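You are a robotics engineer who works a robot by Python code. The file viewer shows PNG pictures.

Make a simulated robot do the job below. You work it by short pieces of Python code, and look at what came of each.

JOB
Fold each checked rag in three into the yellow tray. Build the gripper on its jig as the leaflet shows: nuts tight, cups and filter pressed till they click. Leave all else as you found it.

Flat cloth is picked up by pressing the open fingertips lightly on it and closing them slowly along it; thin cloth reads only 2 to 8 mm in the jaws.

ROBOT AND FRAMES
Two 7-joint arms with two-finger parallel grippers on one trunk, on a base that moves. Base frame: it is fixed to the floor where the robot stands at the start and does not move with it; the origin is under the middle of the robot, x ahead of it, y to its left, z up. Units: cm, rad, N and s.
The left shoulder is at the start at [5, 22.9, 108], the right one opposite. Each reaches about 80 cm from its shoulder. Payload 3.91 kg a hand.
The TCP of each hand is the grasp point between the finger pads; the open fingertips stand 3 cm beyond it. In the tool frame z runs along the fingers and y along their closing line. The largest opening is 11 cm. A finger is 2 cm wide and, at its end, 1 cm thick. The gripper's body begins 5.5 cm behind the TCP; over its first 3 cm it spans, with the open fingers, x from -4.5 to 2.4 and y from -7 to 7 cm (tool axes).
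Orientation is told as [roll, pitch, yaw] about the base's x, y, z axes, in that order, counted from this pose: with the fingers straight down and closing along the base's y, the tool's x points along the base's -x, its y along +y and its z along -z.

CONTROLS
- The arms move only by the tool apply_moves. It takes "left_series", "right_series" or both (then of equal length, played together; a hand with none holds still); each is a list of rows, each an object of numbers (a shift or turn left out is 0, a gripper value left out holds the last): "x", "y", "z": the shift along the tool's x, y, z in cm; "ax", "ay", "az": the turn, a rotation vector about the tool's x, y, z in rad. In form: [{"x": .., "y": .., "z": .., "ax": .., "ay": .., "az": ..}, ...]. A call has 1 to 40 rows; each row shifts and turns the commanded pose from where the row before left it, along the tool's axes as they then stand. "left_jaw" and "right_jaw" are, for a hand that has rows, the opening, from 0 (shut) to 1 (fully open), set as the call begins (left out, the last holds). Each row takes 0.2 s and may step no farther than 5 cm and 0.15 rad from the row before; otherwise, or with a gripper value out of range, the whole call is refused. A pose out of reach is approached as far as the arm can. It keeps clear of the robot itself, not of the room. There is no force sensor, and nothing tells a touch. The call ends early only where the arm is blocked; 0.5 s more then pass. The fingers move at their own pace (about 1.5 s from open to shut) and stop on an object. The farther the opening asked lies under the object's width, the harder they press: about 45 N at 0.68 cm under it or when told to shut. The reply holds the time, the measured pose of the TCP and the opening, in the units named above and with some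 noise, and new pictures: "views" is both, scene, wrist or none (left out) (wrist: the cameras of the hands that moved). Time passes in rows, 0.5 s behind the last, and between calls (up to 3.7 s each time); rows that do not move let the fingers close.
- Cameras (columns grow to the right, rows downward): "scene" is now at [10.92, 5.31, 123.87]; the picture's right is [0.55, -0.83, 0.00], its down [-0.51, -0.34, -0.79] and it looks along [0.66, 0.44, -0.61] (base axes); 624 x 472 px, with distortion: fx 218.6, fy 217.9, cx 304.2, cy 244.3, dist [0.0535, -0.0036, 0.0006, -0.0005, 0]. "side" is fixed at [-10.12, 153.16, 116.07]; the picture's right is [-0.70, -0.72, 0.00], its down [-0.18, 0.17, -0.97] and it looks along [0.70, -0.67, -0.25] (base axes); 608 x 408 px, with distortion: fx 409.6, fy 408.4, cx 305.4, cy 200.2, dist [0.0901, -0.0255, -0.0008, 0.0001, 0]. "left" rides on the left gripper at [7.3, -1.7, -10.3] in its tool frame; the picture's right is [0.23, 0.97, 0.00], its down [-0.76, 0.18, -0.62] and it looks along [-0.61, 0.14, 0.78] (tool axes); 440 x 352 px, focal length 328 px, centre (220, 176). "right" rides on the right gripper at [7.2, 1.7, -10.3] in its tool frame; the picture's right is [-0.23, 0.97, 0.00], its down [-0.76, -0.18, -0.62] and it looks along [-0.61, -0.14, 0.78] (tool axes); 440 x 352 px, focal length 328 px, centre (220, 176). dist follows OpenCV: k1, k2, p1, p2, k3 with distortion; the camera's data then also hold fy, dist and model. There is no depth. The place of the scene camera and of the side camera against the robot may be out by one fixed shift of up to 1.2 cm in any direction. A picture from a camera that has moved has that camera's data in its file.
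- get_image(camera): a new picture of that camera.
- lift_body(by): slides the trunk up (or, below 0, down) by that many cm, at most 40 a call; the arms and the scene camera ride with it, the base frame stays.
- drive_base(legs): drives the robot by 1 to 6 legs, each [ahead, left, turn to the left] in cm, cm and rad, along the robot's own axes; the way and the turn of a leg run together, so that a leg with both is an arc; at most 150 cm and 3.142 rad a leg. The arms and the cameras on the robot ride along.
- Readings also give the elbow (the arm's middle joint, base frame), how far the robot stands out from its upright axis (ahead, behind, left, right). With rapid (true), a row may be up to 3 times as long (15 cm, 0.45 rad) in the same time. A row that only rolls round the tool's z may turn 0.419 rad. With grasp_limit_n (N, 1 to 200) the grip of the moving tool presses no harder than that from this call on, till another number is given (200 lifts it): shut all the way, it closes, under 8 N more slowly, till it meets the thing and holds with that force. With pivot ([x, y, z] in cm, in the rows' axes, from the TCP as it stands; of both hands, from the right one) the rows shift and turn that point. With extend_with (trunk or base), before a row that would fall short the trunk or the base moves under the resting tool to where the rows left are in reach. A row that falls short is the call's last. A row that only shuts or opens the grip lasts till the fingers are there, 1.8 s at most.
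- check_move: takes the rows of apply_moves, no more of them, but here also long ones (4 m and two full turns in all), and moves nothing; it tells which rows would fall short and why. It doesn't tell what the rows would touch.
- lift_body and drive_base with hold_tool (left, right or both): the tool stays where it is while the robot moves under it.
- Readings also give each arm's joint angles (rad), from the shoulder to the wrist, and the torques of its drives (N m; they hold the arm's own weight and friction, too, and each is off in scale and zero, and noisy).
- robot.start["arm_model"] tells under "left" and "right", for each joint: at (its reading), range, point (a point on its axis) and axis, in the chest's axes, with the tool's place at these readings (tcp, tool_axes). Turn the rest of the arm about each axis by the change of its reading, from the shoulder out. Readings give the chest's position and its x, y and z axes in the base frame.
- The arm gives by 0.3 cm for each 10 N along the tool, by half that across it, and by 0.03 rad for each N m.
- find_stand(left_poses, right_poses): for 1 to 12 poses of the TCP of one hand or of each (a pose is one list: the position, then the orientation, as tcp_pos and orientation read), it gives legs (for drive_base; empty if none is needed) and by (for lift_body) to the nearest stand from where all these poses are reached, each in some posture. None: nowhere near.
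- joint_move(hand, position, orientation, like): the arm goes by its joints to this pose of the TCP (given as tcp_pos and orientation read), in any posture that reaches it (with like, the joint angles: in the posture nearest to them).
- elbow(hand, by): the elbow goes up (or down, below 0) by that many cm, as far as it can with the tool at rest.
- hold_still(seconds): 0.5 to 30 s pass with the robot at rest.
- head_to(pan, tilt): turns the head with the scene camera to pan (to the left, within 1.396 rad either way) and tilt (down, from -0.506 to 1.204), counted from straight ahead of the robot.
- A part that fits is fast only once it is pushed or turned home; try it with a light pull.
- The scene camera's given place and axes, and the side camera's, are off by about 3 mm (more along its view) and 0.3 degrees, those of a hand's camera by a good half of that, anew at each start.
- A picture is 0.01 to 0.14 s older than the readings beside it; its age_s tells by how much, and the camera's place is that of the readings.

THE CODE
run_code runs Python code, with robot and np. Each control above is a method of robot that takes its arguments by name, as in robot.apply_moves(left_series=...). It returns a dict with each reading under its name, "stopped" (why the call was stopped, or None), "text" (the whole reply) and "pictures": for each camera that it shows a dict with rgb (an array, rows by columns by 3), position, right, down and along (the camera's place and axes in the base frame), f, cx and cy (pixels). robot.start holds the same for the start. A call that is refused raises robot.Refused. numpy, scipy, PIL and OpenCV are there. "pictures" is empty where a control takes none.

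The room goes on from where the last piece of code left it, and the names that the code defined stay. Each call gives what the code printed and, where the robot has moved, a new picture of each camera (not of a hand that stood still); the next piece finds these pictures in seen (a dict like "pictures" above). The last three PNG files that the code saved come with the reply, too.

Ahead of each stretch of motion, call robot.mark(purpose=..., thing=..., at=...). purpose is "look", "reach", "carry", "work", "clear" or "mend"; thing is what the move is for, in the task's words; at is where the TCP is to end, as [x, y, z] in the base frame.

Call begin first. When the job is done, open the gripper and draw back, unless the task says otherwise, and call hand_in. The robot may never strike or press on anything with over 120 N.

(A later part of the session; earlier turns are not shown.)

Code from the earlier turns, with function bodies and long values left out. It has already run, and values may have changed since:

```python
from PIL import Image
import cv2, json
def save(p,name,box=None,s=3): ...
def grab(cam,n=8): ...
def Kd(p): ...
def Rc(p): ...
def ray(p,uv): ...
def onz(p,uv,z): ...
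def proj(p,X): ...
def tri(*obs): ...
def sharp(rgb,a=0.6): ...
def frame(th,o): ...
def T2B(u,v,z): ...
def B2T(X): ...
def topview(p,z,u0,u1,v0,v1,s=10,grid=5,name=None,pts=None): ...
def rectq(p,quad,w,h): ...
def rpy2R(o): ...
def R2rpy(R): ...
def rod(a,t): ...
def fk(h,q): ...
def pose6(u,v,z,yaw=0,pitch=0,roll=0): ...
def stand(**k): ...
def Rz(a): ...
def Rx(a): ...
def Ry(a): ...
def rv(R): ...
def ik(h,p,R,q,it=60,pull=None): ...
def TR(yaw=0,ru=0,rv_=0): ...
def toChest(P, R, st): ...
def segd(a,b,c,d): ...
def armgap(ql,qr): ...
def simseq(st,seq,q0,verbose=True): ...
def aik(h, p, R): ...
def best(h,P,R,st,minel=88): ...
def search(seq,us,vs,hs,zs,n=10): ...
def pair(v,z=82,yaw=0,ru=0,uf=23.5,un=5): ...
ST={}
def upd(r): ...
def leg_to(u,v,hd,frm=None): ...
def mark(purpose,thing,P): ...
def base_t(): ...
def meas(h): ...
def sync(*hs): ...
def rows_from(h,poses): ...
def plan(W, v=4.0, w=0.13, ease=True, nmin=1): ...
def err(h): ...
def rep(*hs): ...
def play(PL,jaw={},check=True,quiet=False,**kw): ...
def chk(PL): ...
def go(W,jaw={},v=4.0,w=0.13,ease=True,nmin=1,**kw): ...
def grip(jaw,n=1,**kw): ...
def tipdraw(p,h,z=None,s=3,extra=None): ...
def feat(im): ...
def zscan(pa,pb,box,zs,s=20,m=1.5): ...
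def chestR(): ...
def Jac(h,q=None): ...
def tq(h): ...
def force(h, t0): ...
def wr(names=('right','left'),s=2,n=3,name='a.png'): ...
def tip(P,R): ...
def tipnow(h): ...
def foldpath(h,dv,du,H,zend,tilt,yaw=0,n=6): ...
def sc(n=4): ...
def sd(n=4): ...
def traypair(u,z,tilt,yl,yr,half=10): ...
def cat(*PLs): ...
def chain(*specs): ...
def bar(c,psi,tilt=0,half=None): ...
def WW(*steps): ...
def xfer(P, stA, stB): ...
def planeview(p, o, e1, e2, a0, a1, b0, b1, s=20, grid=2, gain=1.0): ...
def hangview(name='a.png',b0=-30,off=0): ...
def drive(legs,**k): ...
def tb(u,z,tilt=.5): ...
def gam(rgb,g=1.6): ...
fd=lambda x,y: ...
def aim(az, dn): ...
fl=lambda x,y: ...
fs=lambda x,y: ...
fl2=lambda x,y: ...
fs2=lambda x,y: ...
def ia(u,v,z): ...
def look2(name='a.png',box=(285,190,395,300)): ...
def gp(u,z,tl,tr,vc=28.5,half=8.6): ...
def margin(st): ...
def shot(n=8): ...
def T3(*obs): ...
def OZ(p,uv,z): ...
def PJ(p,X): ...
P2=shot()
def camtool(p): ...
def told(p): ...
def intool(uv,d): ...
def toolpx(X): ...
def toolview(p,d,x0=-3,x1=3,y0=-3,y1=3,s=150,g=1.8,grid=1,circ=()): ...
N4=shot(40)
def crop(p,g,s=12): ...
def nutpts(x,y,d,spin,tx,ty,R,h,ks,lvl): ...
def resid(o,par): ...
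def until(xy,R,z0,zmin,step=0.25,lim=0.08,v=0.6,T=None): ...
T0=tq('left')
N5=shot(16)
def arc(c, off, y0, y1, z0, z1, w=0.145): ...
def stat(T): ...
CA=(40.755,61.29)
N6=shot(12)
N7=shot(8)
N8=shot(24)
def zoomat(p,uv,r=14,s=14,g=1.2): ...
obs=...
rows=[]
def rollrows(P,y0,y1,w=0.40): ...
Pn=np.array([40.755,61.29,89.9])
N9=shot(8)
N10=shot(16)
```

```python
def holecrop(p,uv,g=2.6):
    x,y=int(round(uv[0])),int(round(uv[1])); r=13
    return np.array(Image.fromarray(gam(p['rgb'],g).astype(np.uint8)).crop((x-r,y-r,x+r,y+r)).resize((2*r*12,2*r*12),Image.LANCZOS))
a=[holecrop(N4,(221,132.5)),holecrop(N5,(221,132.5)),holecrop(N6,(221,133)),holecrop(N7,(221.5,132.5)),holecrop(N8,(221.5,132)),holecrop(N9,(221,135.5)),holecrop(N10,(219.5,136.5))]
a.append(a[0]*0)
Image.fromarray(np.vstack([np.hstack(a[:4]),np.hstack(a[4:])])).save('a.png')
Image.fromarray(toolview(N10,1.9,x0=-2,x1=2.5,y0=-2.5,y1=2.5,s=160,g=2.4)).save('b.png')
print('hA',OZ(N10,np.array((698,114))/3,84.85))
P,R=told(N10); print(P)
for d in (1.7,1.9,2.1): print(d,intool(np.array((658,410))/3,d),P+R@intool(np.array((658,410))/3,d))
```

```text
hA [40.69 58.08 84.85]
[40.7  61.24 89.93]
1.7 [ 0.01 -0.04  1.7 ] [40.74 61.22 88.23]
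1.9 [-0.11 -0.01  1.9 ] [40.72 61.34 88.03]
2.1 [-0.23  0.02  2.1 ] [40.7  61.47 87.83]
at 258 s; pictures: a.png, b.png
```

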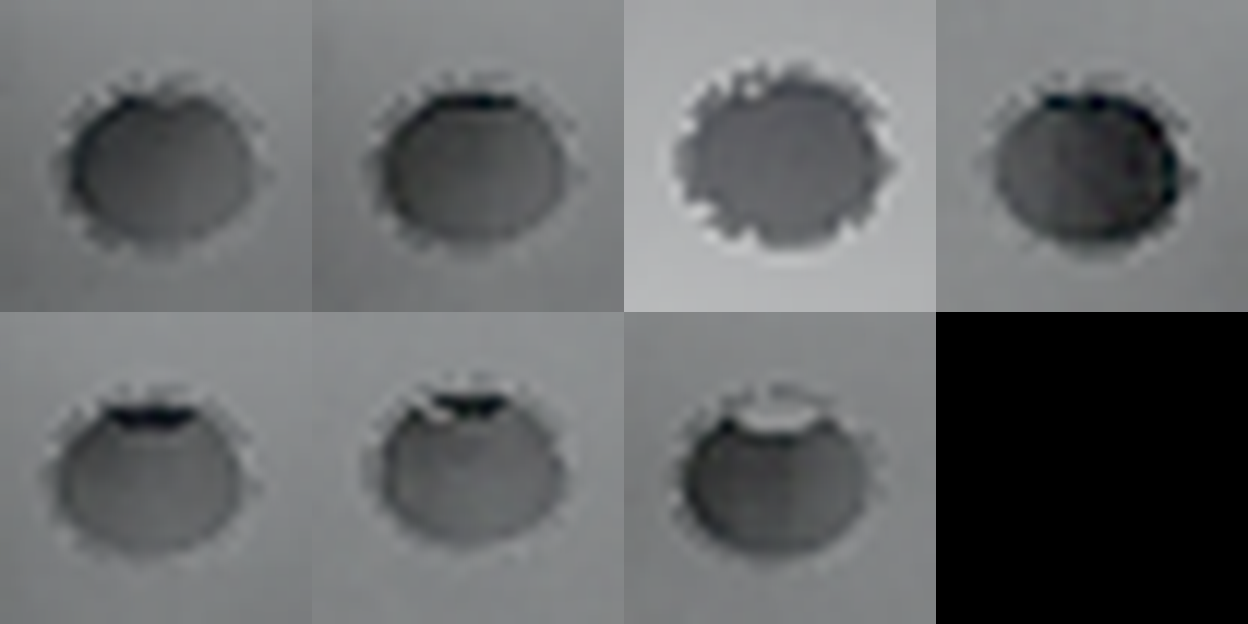

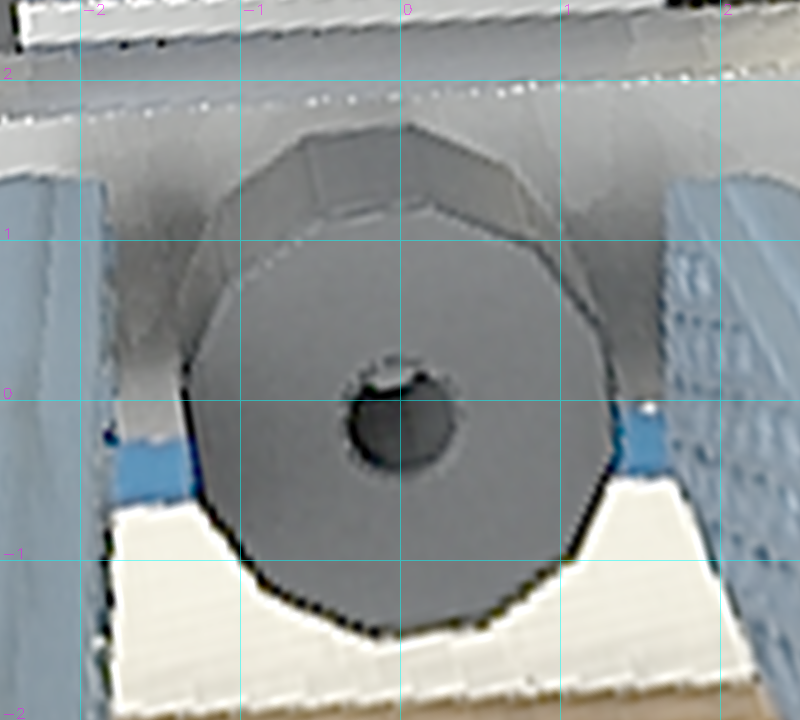

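```python
def stroke(P,y0,y1,N=20,dz=-0.15,w=0.33):
    grip({'left':1.5},grasp_limit_n=N,quiet=True); stat(T0)
    P1_=np.array(P)+[0,0,dz]
    PL={'left':[(P1_,TR(y0-0.13))]+rollrows(P1_,y0-0.13,y1,w)['left']}
    play(PL,quiet=True); stat(T0)
stroke(Pn,1.51,-4.25)
N11=shot(16); save(gam(N11['rgb'],1.3),'n11.png',s=2)
Image.fromarray(np.hstack([toolview(x,1.9,x0=-2,x1=2.5,y0=-2,y1=2,s=140,g=2.4) for x in (N10,N11)])).save('b.png')
```

```text
meas [40.77 61.34 89.91] err [0.02 0.05 0.01] [ 2. -0.  3.] F [-0.99 -2.63 -2.4 ] w 2.71 q7 2.908 t7 0.02
meas [40.79 61.33 89.86] err [0.03 0.04 0.11] [-2.  1. -1.] F [-1.66 -3.89 -2.64] w 2.71 q7 -2.861 t7 -0.02
at 263 s; pictures: scene, left, side, n11.png, b.png
```

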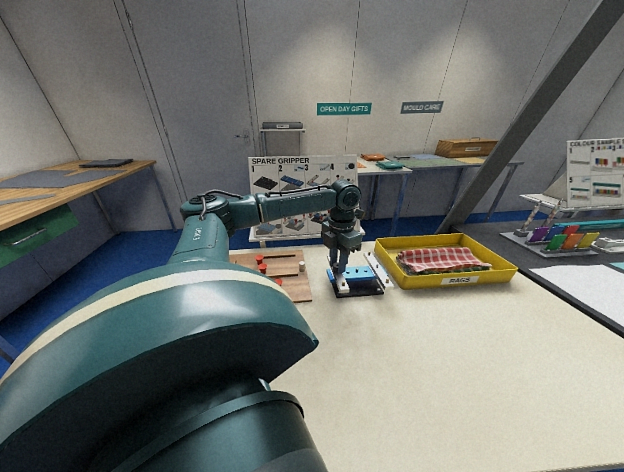

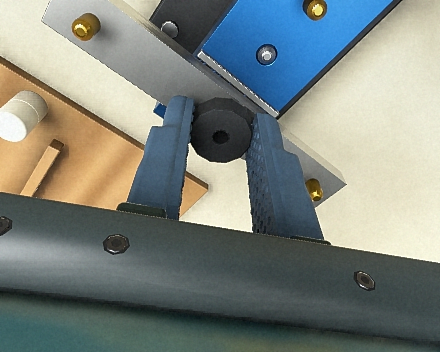

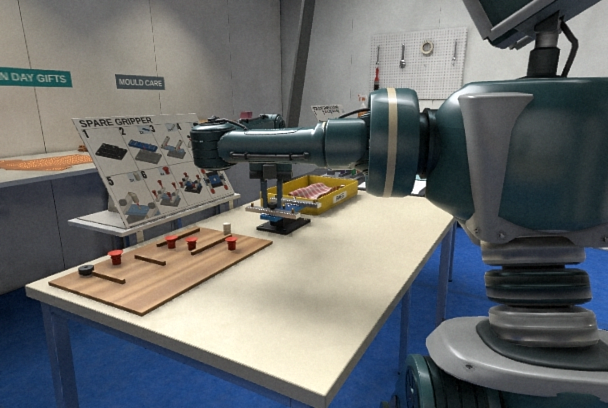

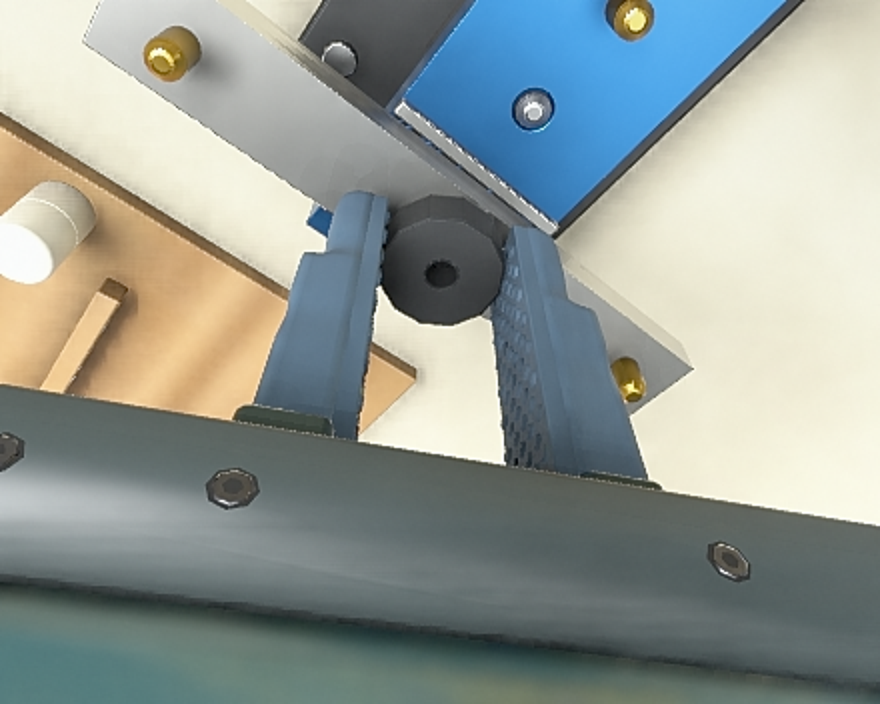

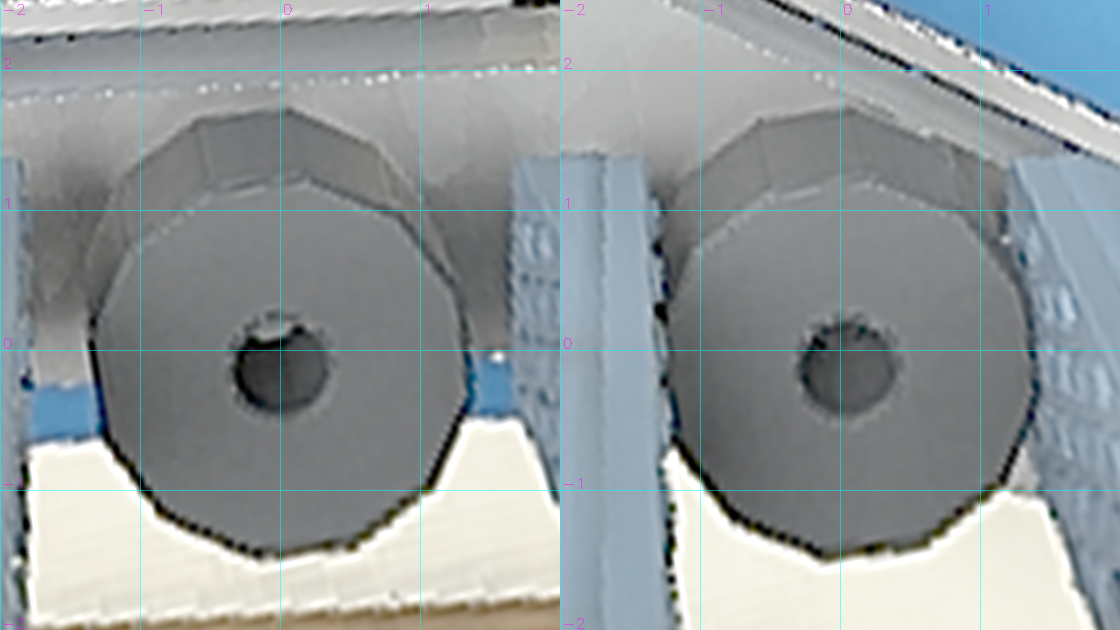

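```python
def back(P,y0,y1,op=3.7):
    play({'left':[(np.array(P,float),TR(y0))]},{'left':op},quiet=True,grasp_limit_n=45)
    play(rollrows(P,y0,y1),quiet=True); stat(T0)
back(Pn,-4.25,1.51)
N12=shot(24)
Image.fromarray(np.hstack([toolview(x,1.9,x0=-2,x1=2.5,y0=-2,y1=2,s=140,g=2.4) for x in (N10,N12)])).save('b.png')
Image.fromarray(np.hstack([holecrop(N10,(219.5,136.5)),holecrop(N12,(219.5,136.5))])).save('a.png')
print(told(N10)[0],told(N12)[0],ST['text'])
```

```text
meas [40.78 61.34 90.02] err [0.03 0.05 0.12] [-4. -5.  1.] F [-1.63 -4.45 -2.76] w 3.7 q7 2.906 t7 0.0
Traceback (most recent call last):
  File "code114", line 9, in <module>
    print(told(N10)[0],told(N12)[0],ST['text'])
                                    ~~^^^^^^^^
KeyError: 'text'
at 267 s; pictures: scene, left, side, b.png, a.png
```

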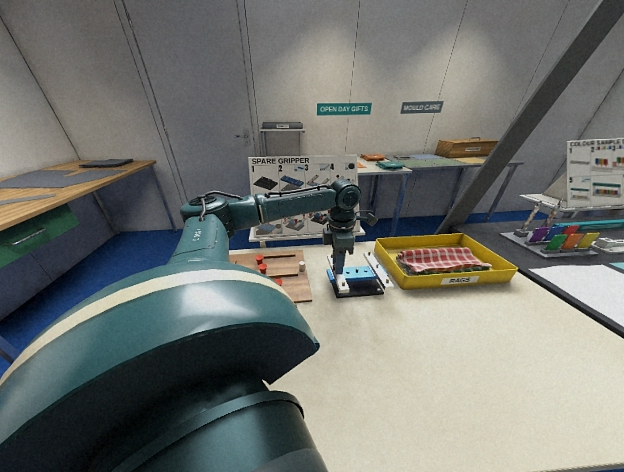

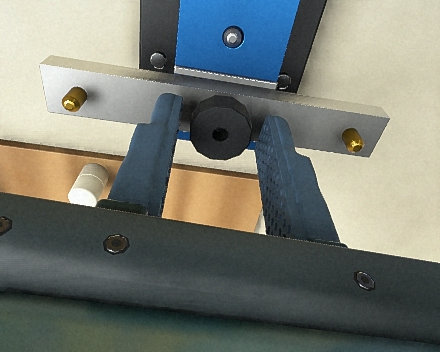

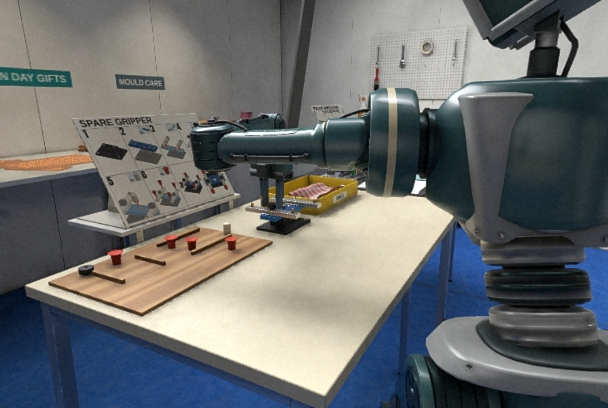

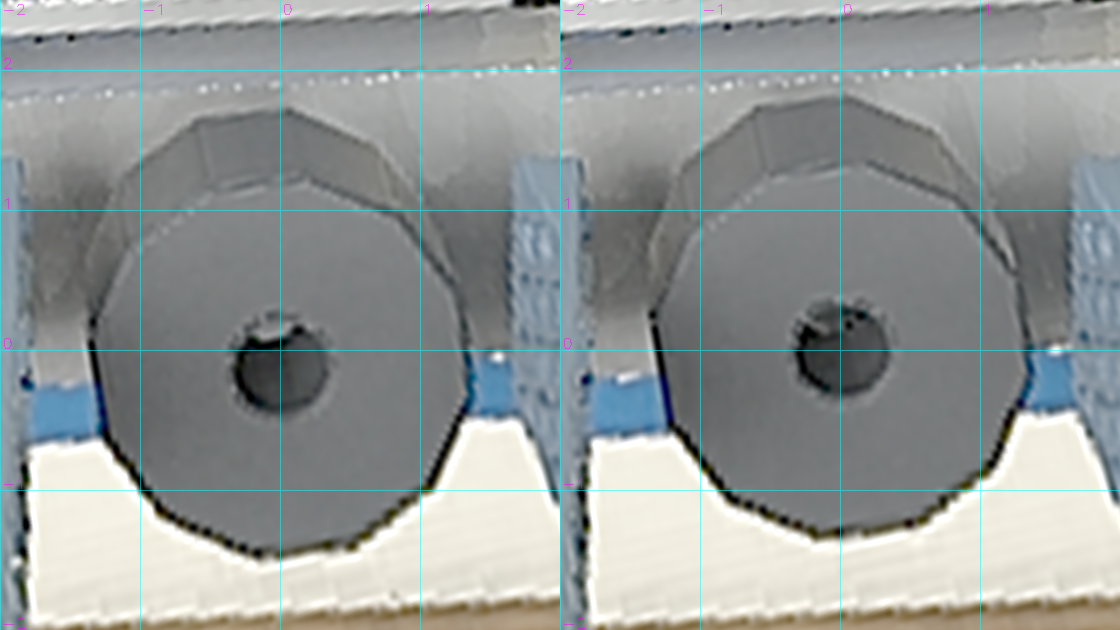

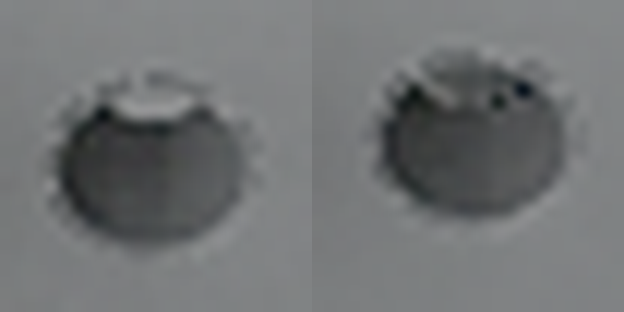

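```python
print({k:v for k,v in ST.items() if 'chest' in k})
Pn=np.array([40.745,61.28,89.7])
def stroke(P,y0,y1,N=20,dz=-0.12,w=0.3):
    grip({'left':1.5},grasp_limit_n=N,quiet=True); stat(T0)
    P1_=np.array(P)+[0,0,dz]
    PL={'left':[(P1_,TR(y0-0.13))]+rollrows(P1_,y0-0.13,y1,w)['left']}
    play(PL,quiet=True); stat(T0)
stroke(Pn+[0,0,0.12],1.51,-4.25)
N13=shot(16)
Image.fromarray(np.hstack([toolview(x,1.9,x0=-2,x1=2.5,y0=-2,y1=2,s=140,g=2.4) for x in (N12,N13)])).save('b.png')
```

```text
{'chest position': [10.9, 85.14, 108.72], 'chest axes': [[0.6408, -0.7677, 0.0001], [0.7677, 0.6408, 0.0], [0.0, 0.0001, 1.0]]}
meas [40.79 61.34 90.02] err [0.04 0.05 0.12] [-4. -3.  1.] F [-1.72 -5.32 -3.5 ] w 2.71 q7 2.906 t7 -0.03
meas [40.79 61.36 89.89] err [0.04 0.08 0.19] [ 1. -2. -3.] F [-1.18 -5.2  -0.57] w 2.71 q7 -2.862 t7 0.0
at 273 s; pictures: scene, left, side, b.png
```

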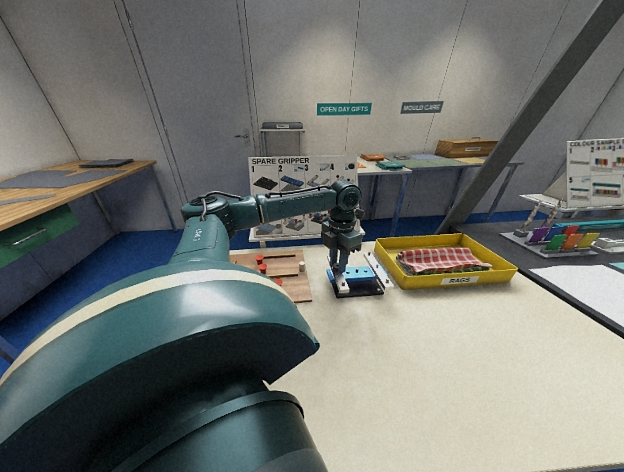

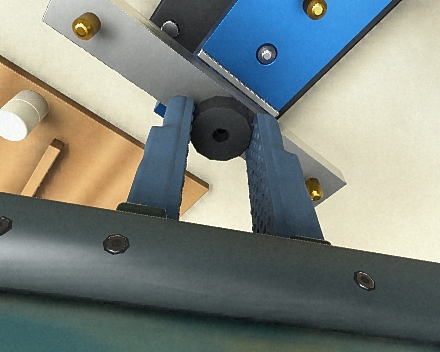

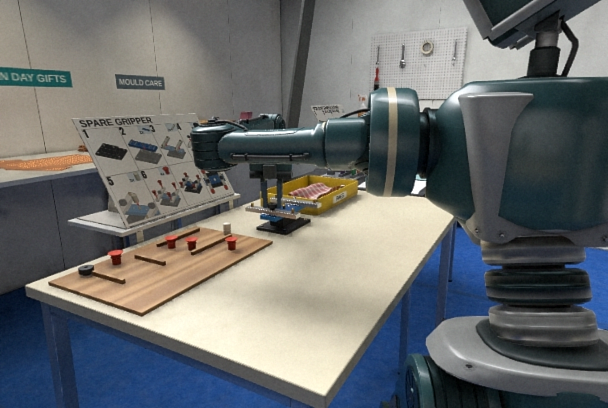

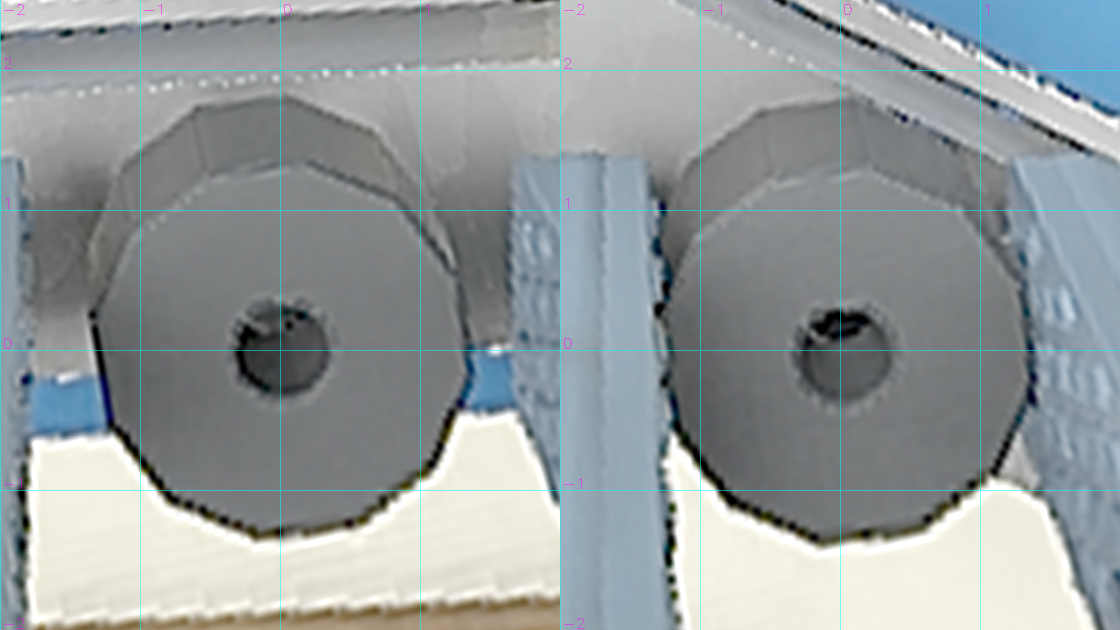

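```python
Pn=np.array([40.735,61.26,89.7])
back(Pn,-4.25,1.51)
N14=shot(12)
stroke(Pn,1.51,-4.25,dz=-0.15)
N15=shot(12)
Image.fromarray(np.hstack([toolview(x,1.9,x0=-2,x1=2.5,y0=-2,y1=2,s=140,g=2.4) for x in (N14,N15)])).save('b.png')
```

```text
meas [40.82 61.29 89.78] err [0.08 0.03 0.08] [ 2. -5. -1.] F [-1.53 -5.8  -3.79] w 3.7 q7 2.904 t7 -0.05
meas [40.81 61.3  89.78] err [0.08 0.04 0.08] [ 2. -5. -1.] F [-1.89 -5.62 -3.56] w 2.54 q7 2.904 t7 0.01
meas [40.79 61.3  89.68] err [0.06 0.04 0.13] [ 4. -0. -2.] F [-1.39 -5.17 -3.6 ] w 2.54 q7 -2.859 t7 -0.03
at 283 s; pictures: scene, side, b.png
```

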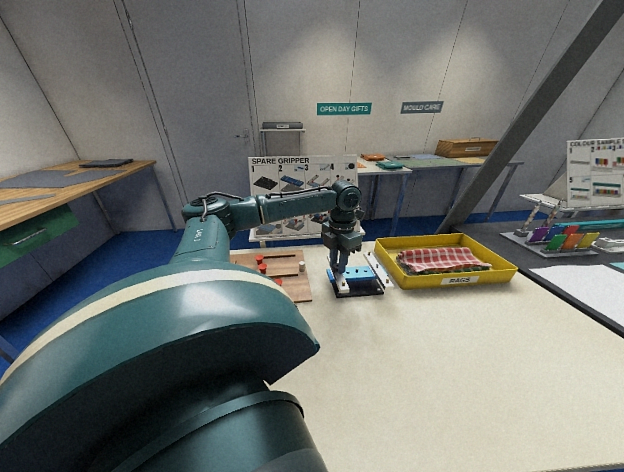

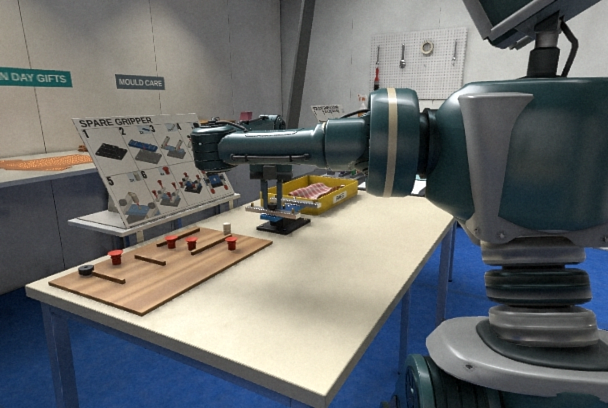

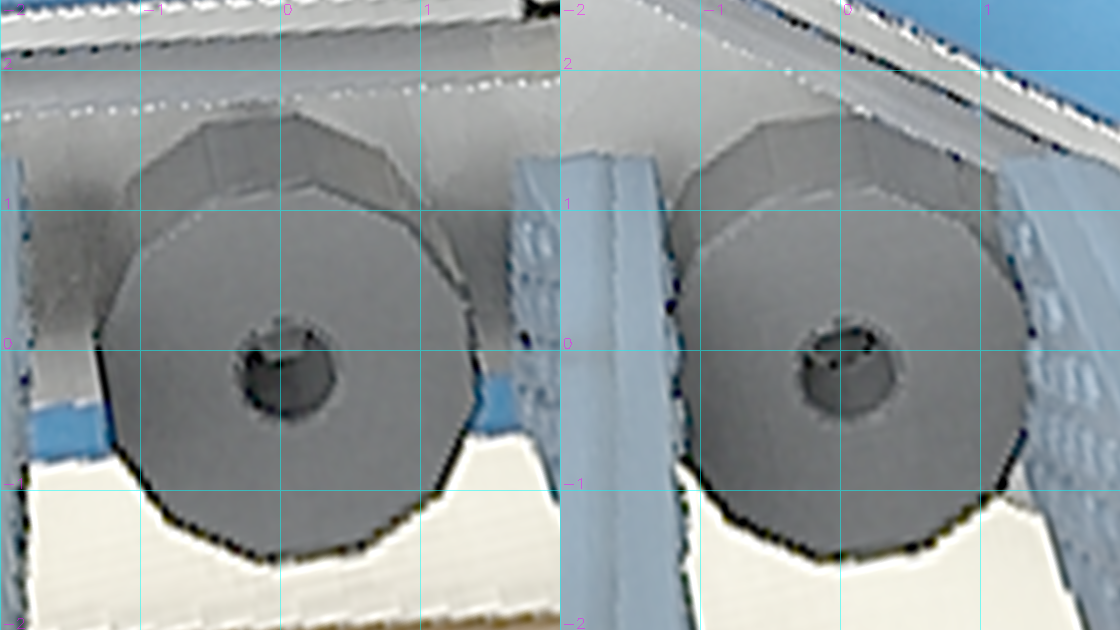

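```python
Pn=np.array([40.735,61.26,89.6])
back(Pn,-4.25,1.51)
N14=shot(12)
stroke(Pn,1.51,-4.25,dz=-0.15)
N15=shot(12)
Image.fromarray(np.hstack([toolview(x,1.9,x0=-2,x1=2.5,y0=-2,y1=2,s=140,g=2.4) for x in (N14,N15)])).save('b.png')
```

```text
meas [40.8  61.28 89.68] err [0.06 0.02 0.08] [ 2. -5. -1.] F [-1.65 -4.57 -4.2 ] w 3.73 q7 2.904 t7 0.02
meas [40.8  61.28 89.69] err [0.06 0.02 0.09] [ 2. -5. -3.] F [-1.61 -4.91 -3.45] w 2.71 q7 2.904 t7 0.01
meas [40.81 61.4  89.52] err [0.08 0.14 0.07] [-1. -6. -0.] F [ 1.34 -2.09 -2.93] w 2.71 q7 -2.855 t7 -0.11
at 293 s; pictures: scene, side, b.png
```

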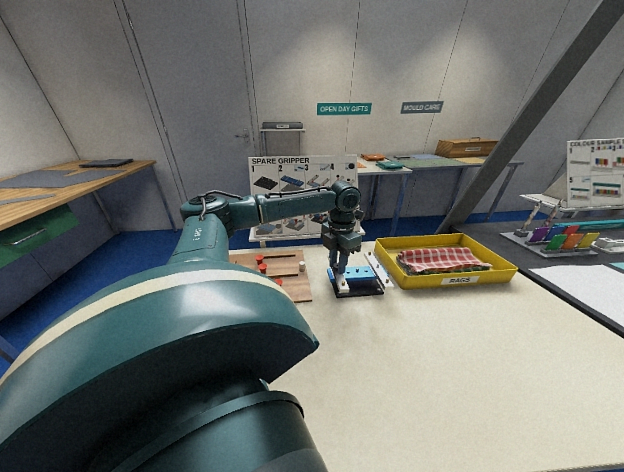

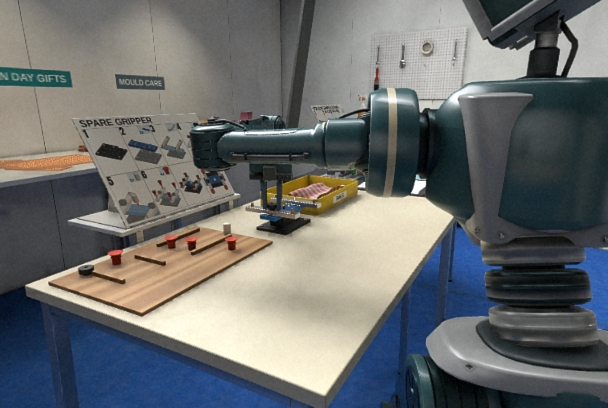

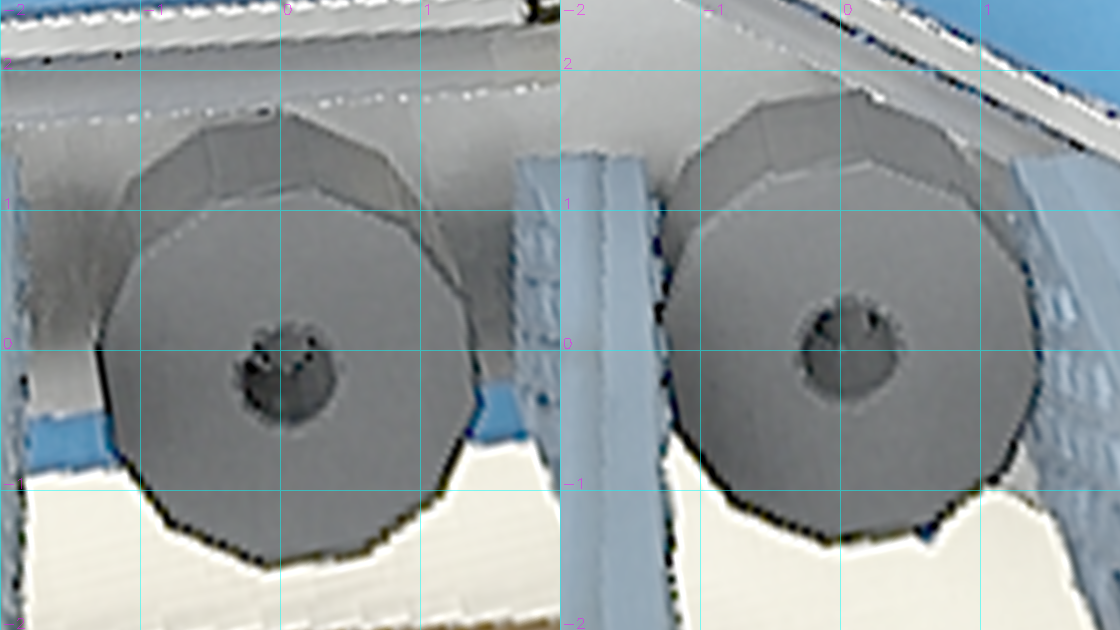

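```python
Pn=np.array([40.735,61.27,89.5])
back(Pn,-4.25,-1.37)
N16=shot(12)
grip({'left':1.5},grasp_limit_n=60,quiet=True); stat(T0)
y=-1.37
for i in range(4):
    y-=0.12; play({'left':[(Pn,TR(y+0.06)),(Pn,TR(y))]},quiet=True); stat(T0)
    if abs(tq('left')[6])>0.7: break
N17=shot(12)
Image.fromarray(np.hstack([toolview(x,1.9,x0=-2,x1=2.5,y0=-2,y1=2,s=140,g=2.4) for x in (N16,N17)])).save('b.png')
```

```text
meas [40.75 61.32 89.64] err [0.01 0.05 0.14] [ 4. -8. -2.] F [-1.01 -4.98 -4.45] w 3.7 q7 0.026 t7 -0.06
meas [40.76 61.35 89.64] err [0.03 0.08 0.14] [ 4. -8. -0.] F [-1.21 -4.59 -3.39] w 2.51 q7 0.026 t7 -0.01
meas [40.93 61.35 89.65] err [0.2  0.08 0.15] [  3. -11.  20.] F [ 3.85 -3.9  -1.41] w 2.51 q7 -0.077 t7 -0.57
meas [40.96 61.35 89.64] err [0.23 0.08 0.14] [ 2. -7. 18.] F [ 2.87 -2.86 -1.08] w 2.51 q7 -0.201 t7 -0.66
meas [40.98 61.35 89.64] err [0.24 0.08 0.14] [-1. -7. 26.] F [ 3.47 -3.46 -1.26] w 2.51 q7 -0.314 t7 -0.79
at 299 s; pictures: scene, left, side, b.png
```

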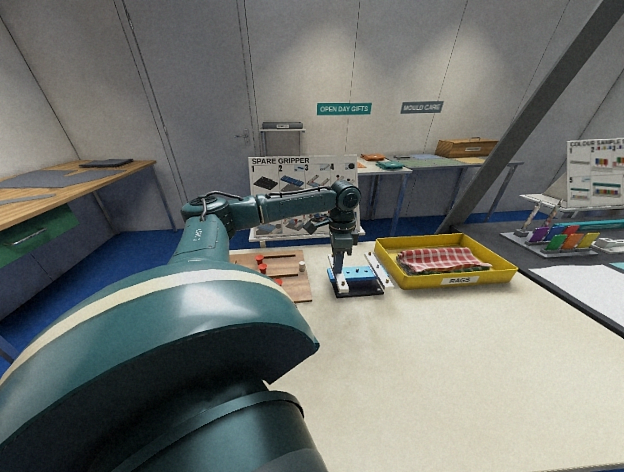

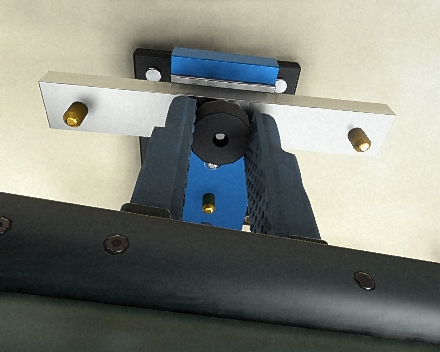

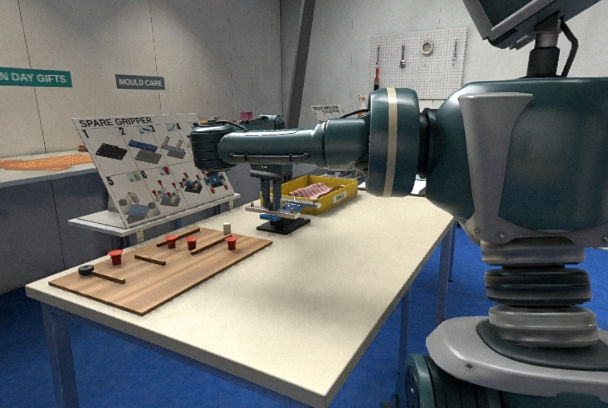

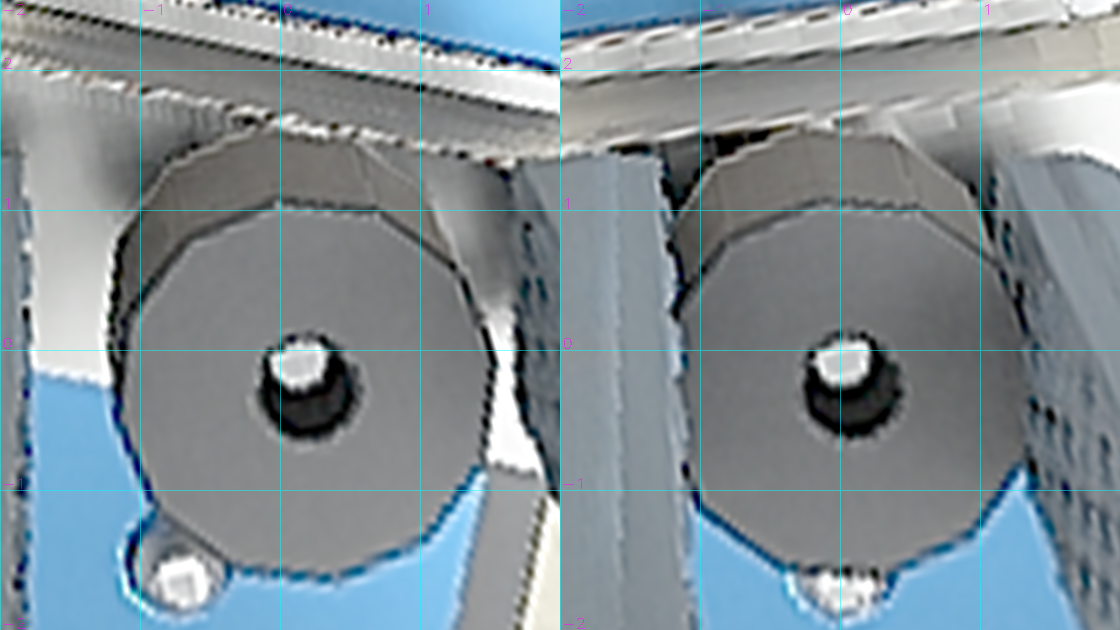

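```python
Pn2=Pn+[0.1,0.02,0]
for i in range(4):
    y-=0.12; play({'left':[(Pn2,TR(y+0.06)),(Pn2,TR(y))]},quiet=True); stat(T0)
    if abs(tq('left')[6])>1.15 or ST['left_grip_width']>2.6: break
N18=shot(12)
Image.fromarray(np.hstack([toolview(x,1.9,x0=-2,x1=2.5,y0=-2,y1=2,s=140,g=2.4) for x in (N17,N18)])).save('b.png'); print(y)
```

```text
meas [41.01 61.36 89.65] err [0.17 0.07 0.15] [-4. -6. 28.] F [ 2.13 -4.62 -0.43] w 2.51 q7 -0.435 t7 -0.88
meas [41.03 61.35 89.65] err [0.19 0.06 0.15] [-1. -7. 24.] F [ 2.53 -4.93 -0.54] w 2.51 q7 -0.559 t7 -0.98
meas [41.04 61.36 89.65] err [0.2  0.07 0.15] [ -1. -10.  28.] F [ 4.87 -5.37 -3.48] w 2.51 q7 -0.672 t7 -1.08
meas [41.06 61.36 89.64] err [0.23 0.07 0.14] [ 1. -7. 29.] F [ 5.23 -4.65 -1.74] w 2.57 q7 -0.794 t7 -0.92
-2.210000000000001
at 301 s; pictures: scene, left, side, b.png
```

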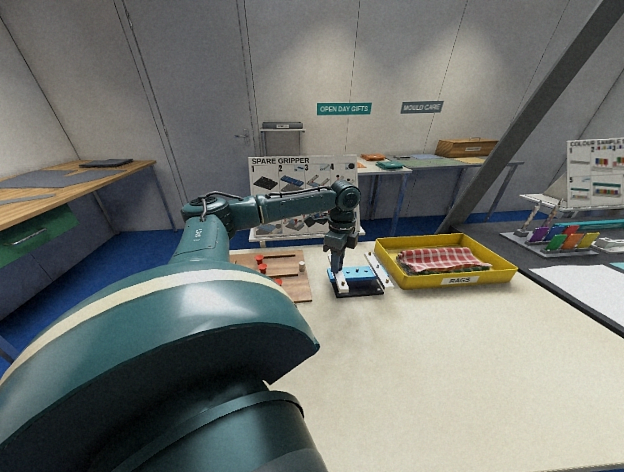

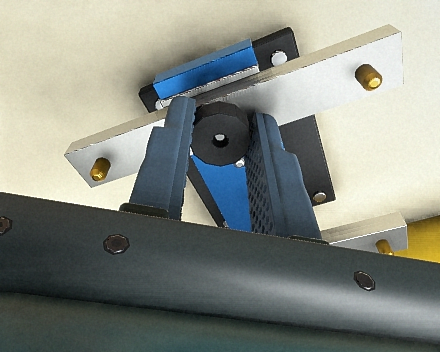

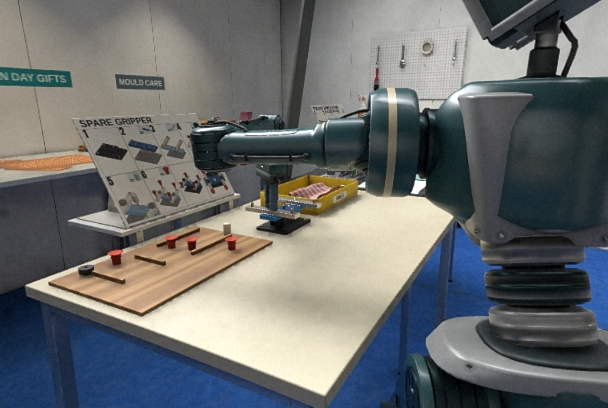

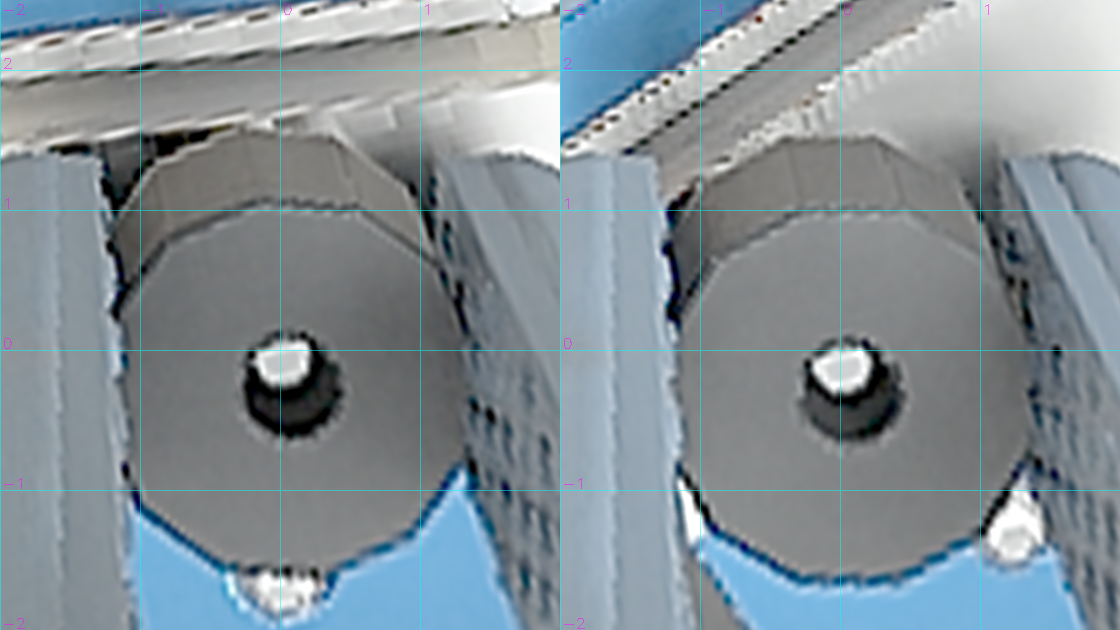

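```python
mark('clear','first nut',(40.9,61.3,92.5))
play({'left':[(np.array([40.92,61.3,89.55]),TR(y+0.025))]},{'left':3.8},quiet=True,grasp_limit_n=45); stat(T0)
N19=shot(8); save(gam(N19['rgb'],1.3),'n19.png',s=2)
mark('reach','second nut',(57.5,103.8,83.8))
PL=chain(({'left':[((40.95,61.4,92.0),TR(y+0.03)),((43,66,93.2),TR(y+0.3)),((56,100,90.2),TR(0.1)),((57.5,103.8,87.3),TR(0.26))]},dict(v=4.2,w=0.145)))
chk(PL)
PL2=chain(({'left':[((40.95,61.4,92.0),TR(y+0.03)),((43,66,93.2),TR(y+0.3)),((56,100,90.2),TR(0.1)),((57.5,103.8,87.3),TR(0.26)),((57.5,103.8,83.6),TR(0.26))]},dict(v=4.2,w=0.145)))
r=chk(PL2)
if 'every row' in r['text']:
    play(PL); M1=shot(); save(M1,'m1.png',s=3)
```

```text
meas [40.92 61.35 89.62] err [0.   0.05 0.07] [ 1. -6. -4.] F [-2.07 -5.78 -3.87] w 3.76 q7 -0.798 t7 -0.03
20 rows: every row is in reach
21 rows: every row is in reach
t 306.7 rows 20
left P [ 57.77 103.67  87.47] err [ 0.27 -0.13  0.17] [-0. -7. -4.] w 3.76 q [ 1.17  1.89 -1.58  0.78  1.94 -1.39  0.27] tq [-0.45  7.23  3.99 -2.36 -0.05  0.    0.03]
at 307 s; pictures: scene, left, side, n19.png, m1.png
```

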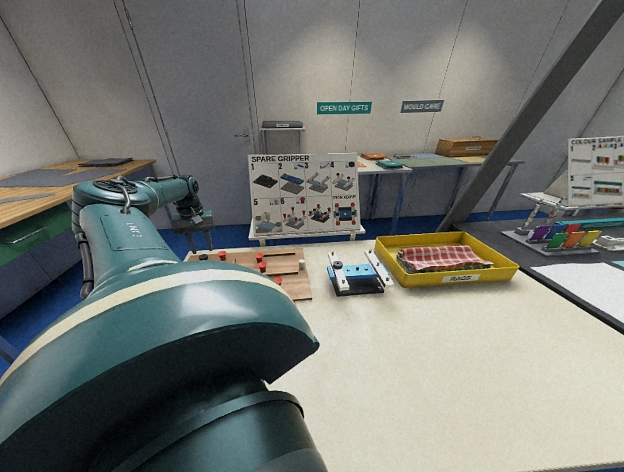

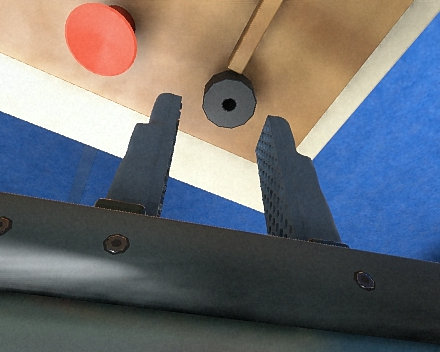

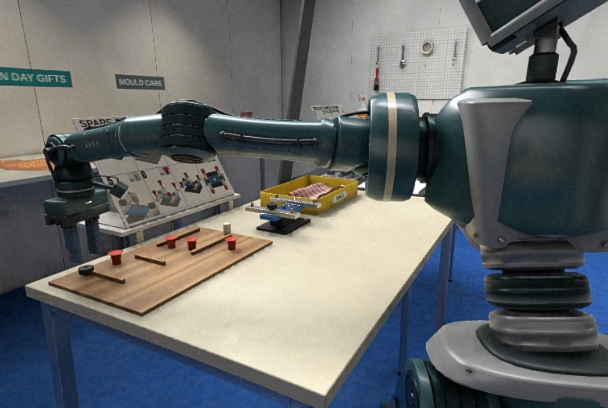

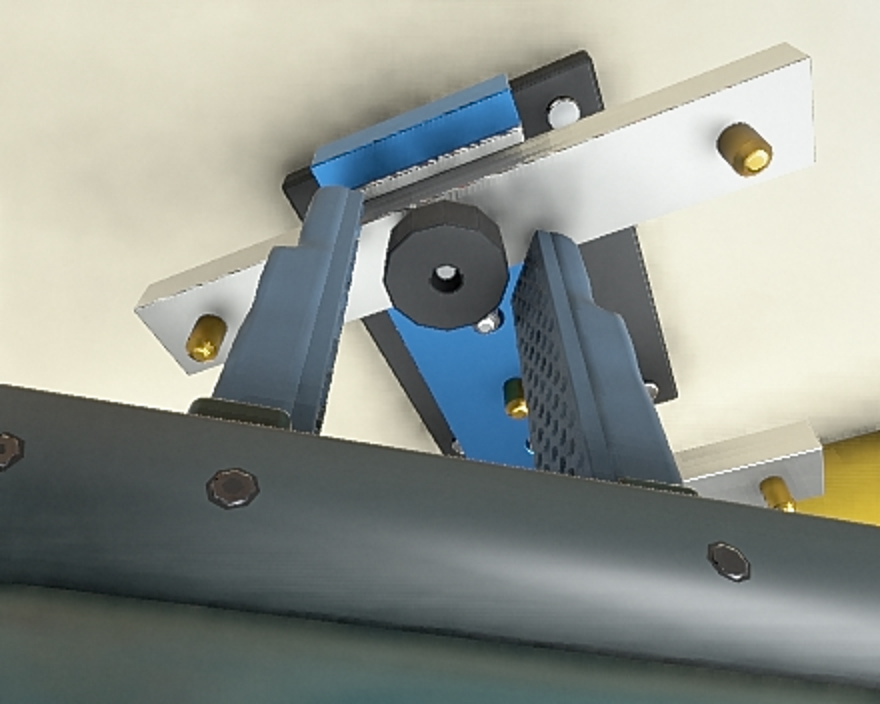

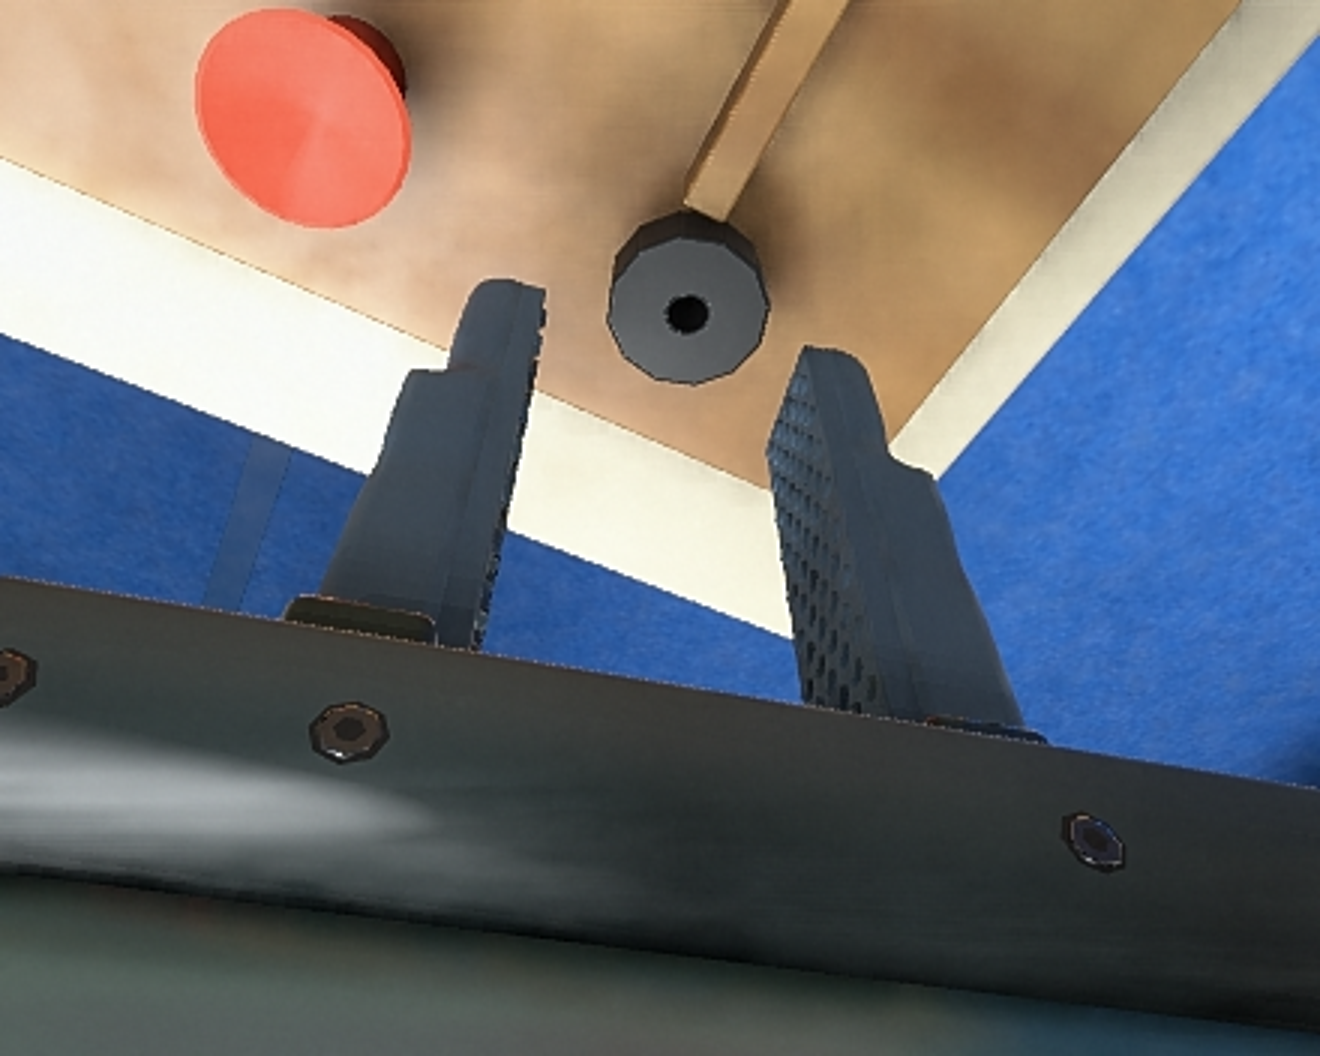

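```python
s=3.
print(told(M1)[0], M1['tcp'][0])
r=robot.get_image(camera='left'); print(r['text']); print([k for k in r])
print('nut',T3((P2,np.array((1191,246))/s),(M1,np.array((687,314))/s)))
for z in (81.9,82.1,82.3): print(OZ(M1,np.array((687,314))/s,z))
q=dict(M1); q['rgb']=gam(sharp(M1['rgb']),1.8)
Image.fromarray(topview(q,82.1,54,61,94,107,s=90,grid=1)).save('a.png')
```

```text
[ 57.69 103.59  87.47] [ 57.77 103.67  87.47]
taken
['stopped', 'text', 'taken', 'pictures']
nut (array([ 57.31, 103.89,  82.63]), [array([7. , 0.3]), array([ 0.4, -4.8])])
[ 57.87 104.18  81.9 ]
[ 57.78 104.13  82.1 ]
[ 57.7  104.08  82.3 ]
at 307 s; pictures: a.png
```

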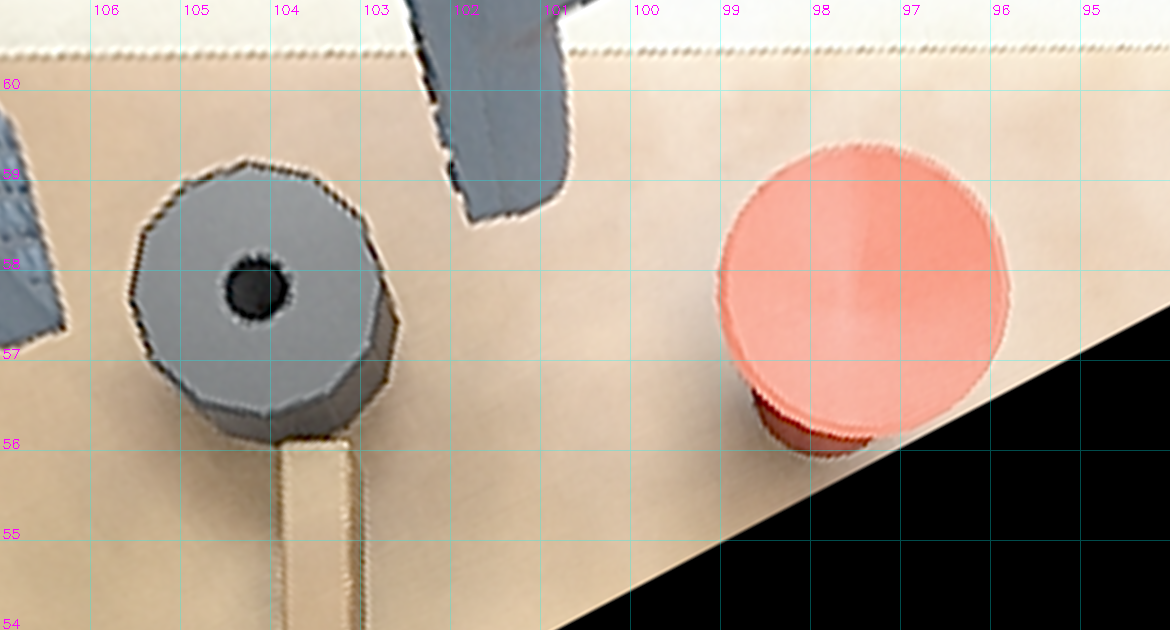

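```python
Rn=TR(0.35)
mark('reach','second nut',(57.74,104.12,83.8))
go({'left':[((57.62,104.15,85.8),Rn),((57.62,104.15,83.8),Rn)]},v=1.5)
M2=shot(12); save(M2,'m2.png',s=2)
Image.fromarray(toolview(M2,1.8,x0=-2.5,x1=2.5,y0=-2.5,y1=2.5,s=140,g=2.0)).save('b.png')
print(told(M2)[0])
```

```text
t 308.0 rows 5
left P [ 57.86 104.1   84.01] err [ 0.24 -0.05  0.21] [ 4. -6. -5.] w 3.76 q [ 1.22  1.85 -1.75  0.73  2.03 -1.3   0.33] tq [ 0.4   6.45  3.56 -2.53  0.08 -0.01 -0.03]
[ 57.81 104.03  84.02]
at 308 s; pictures: scene, left, side, m2.png, b.png
```

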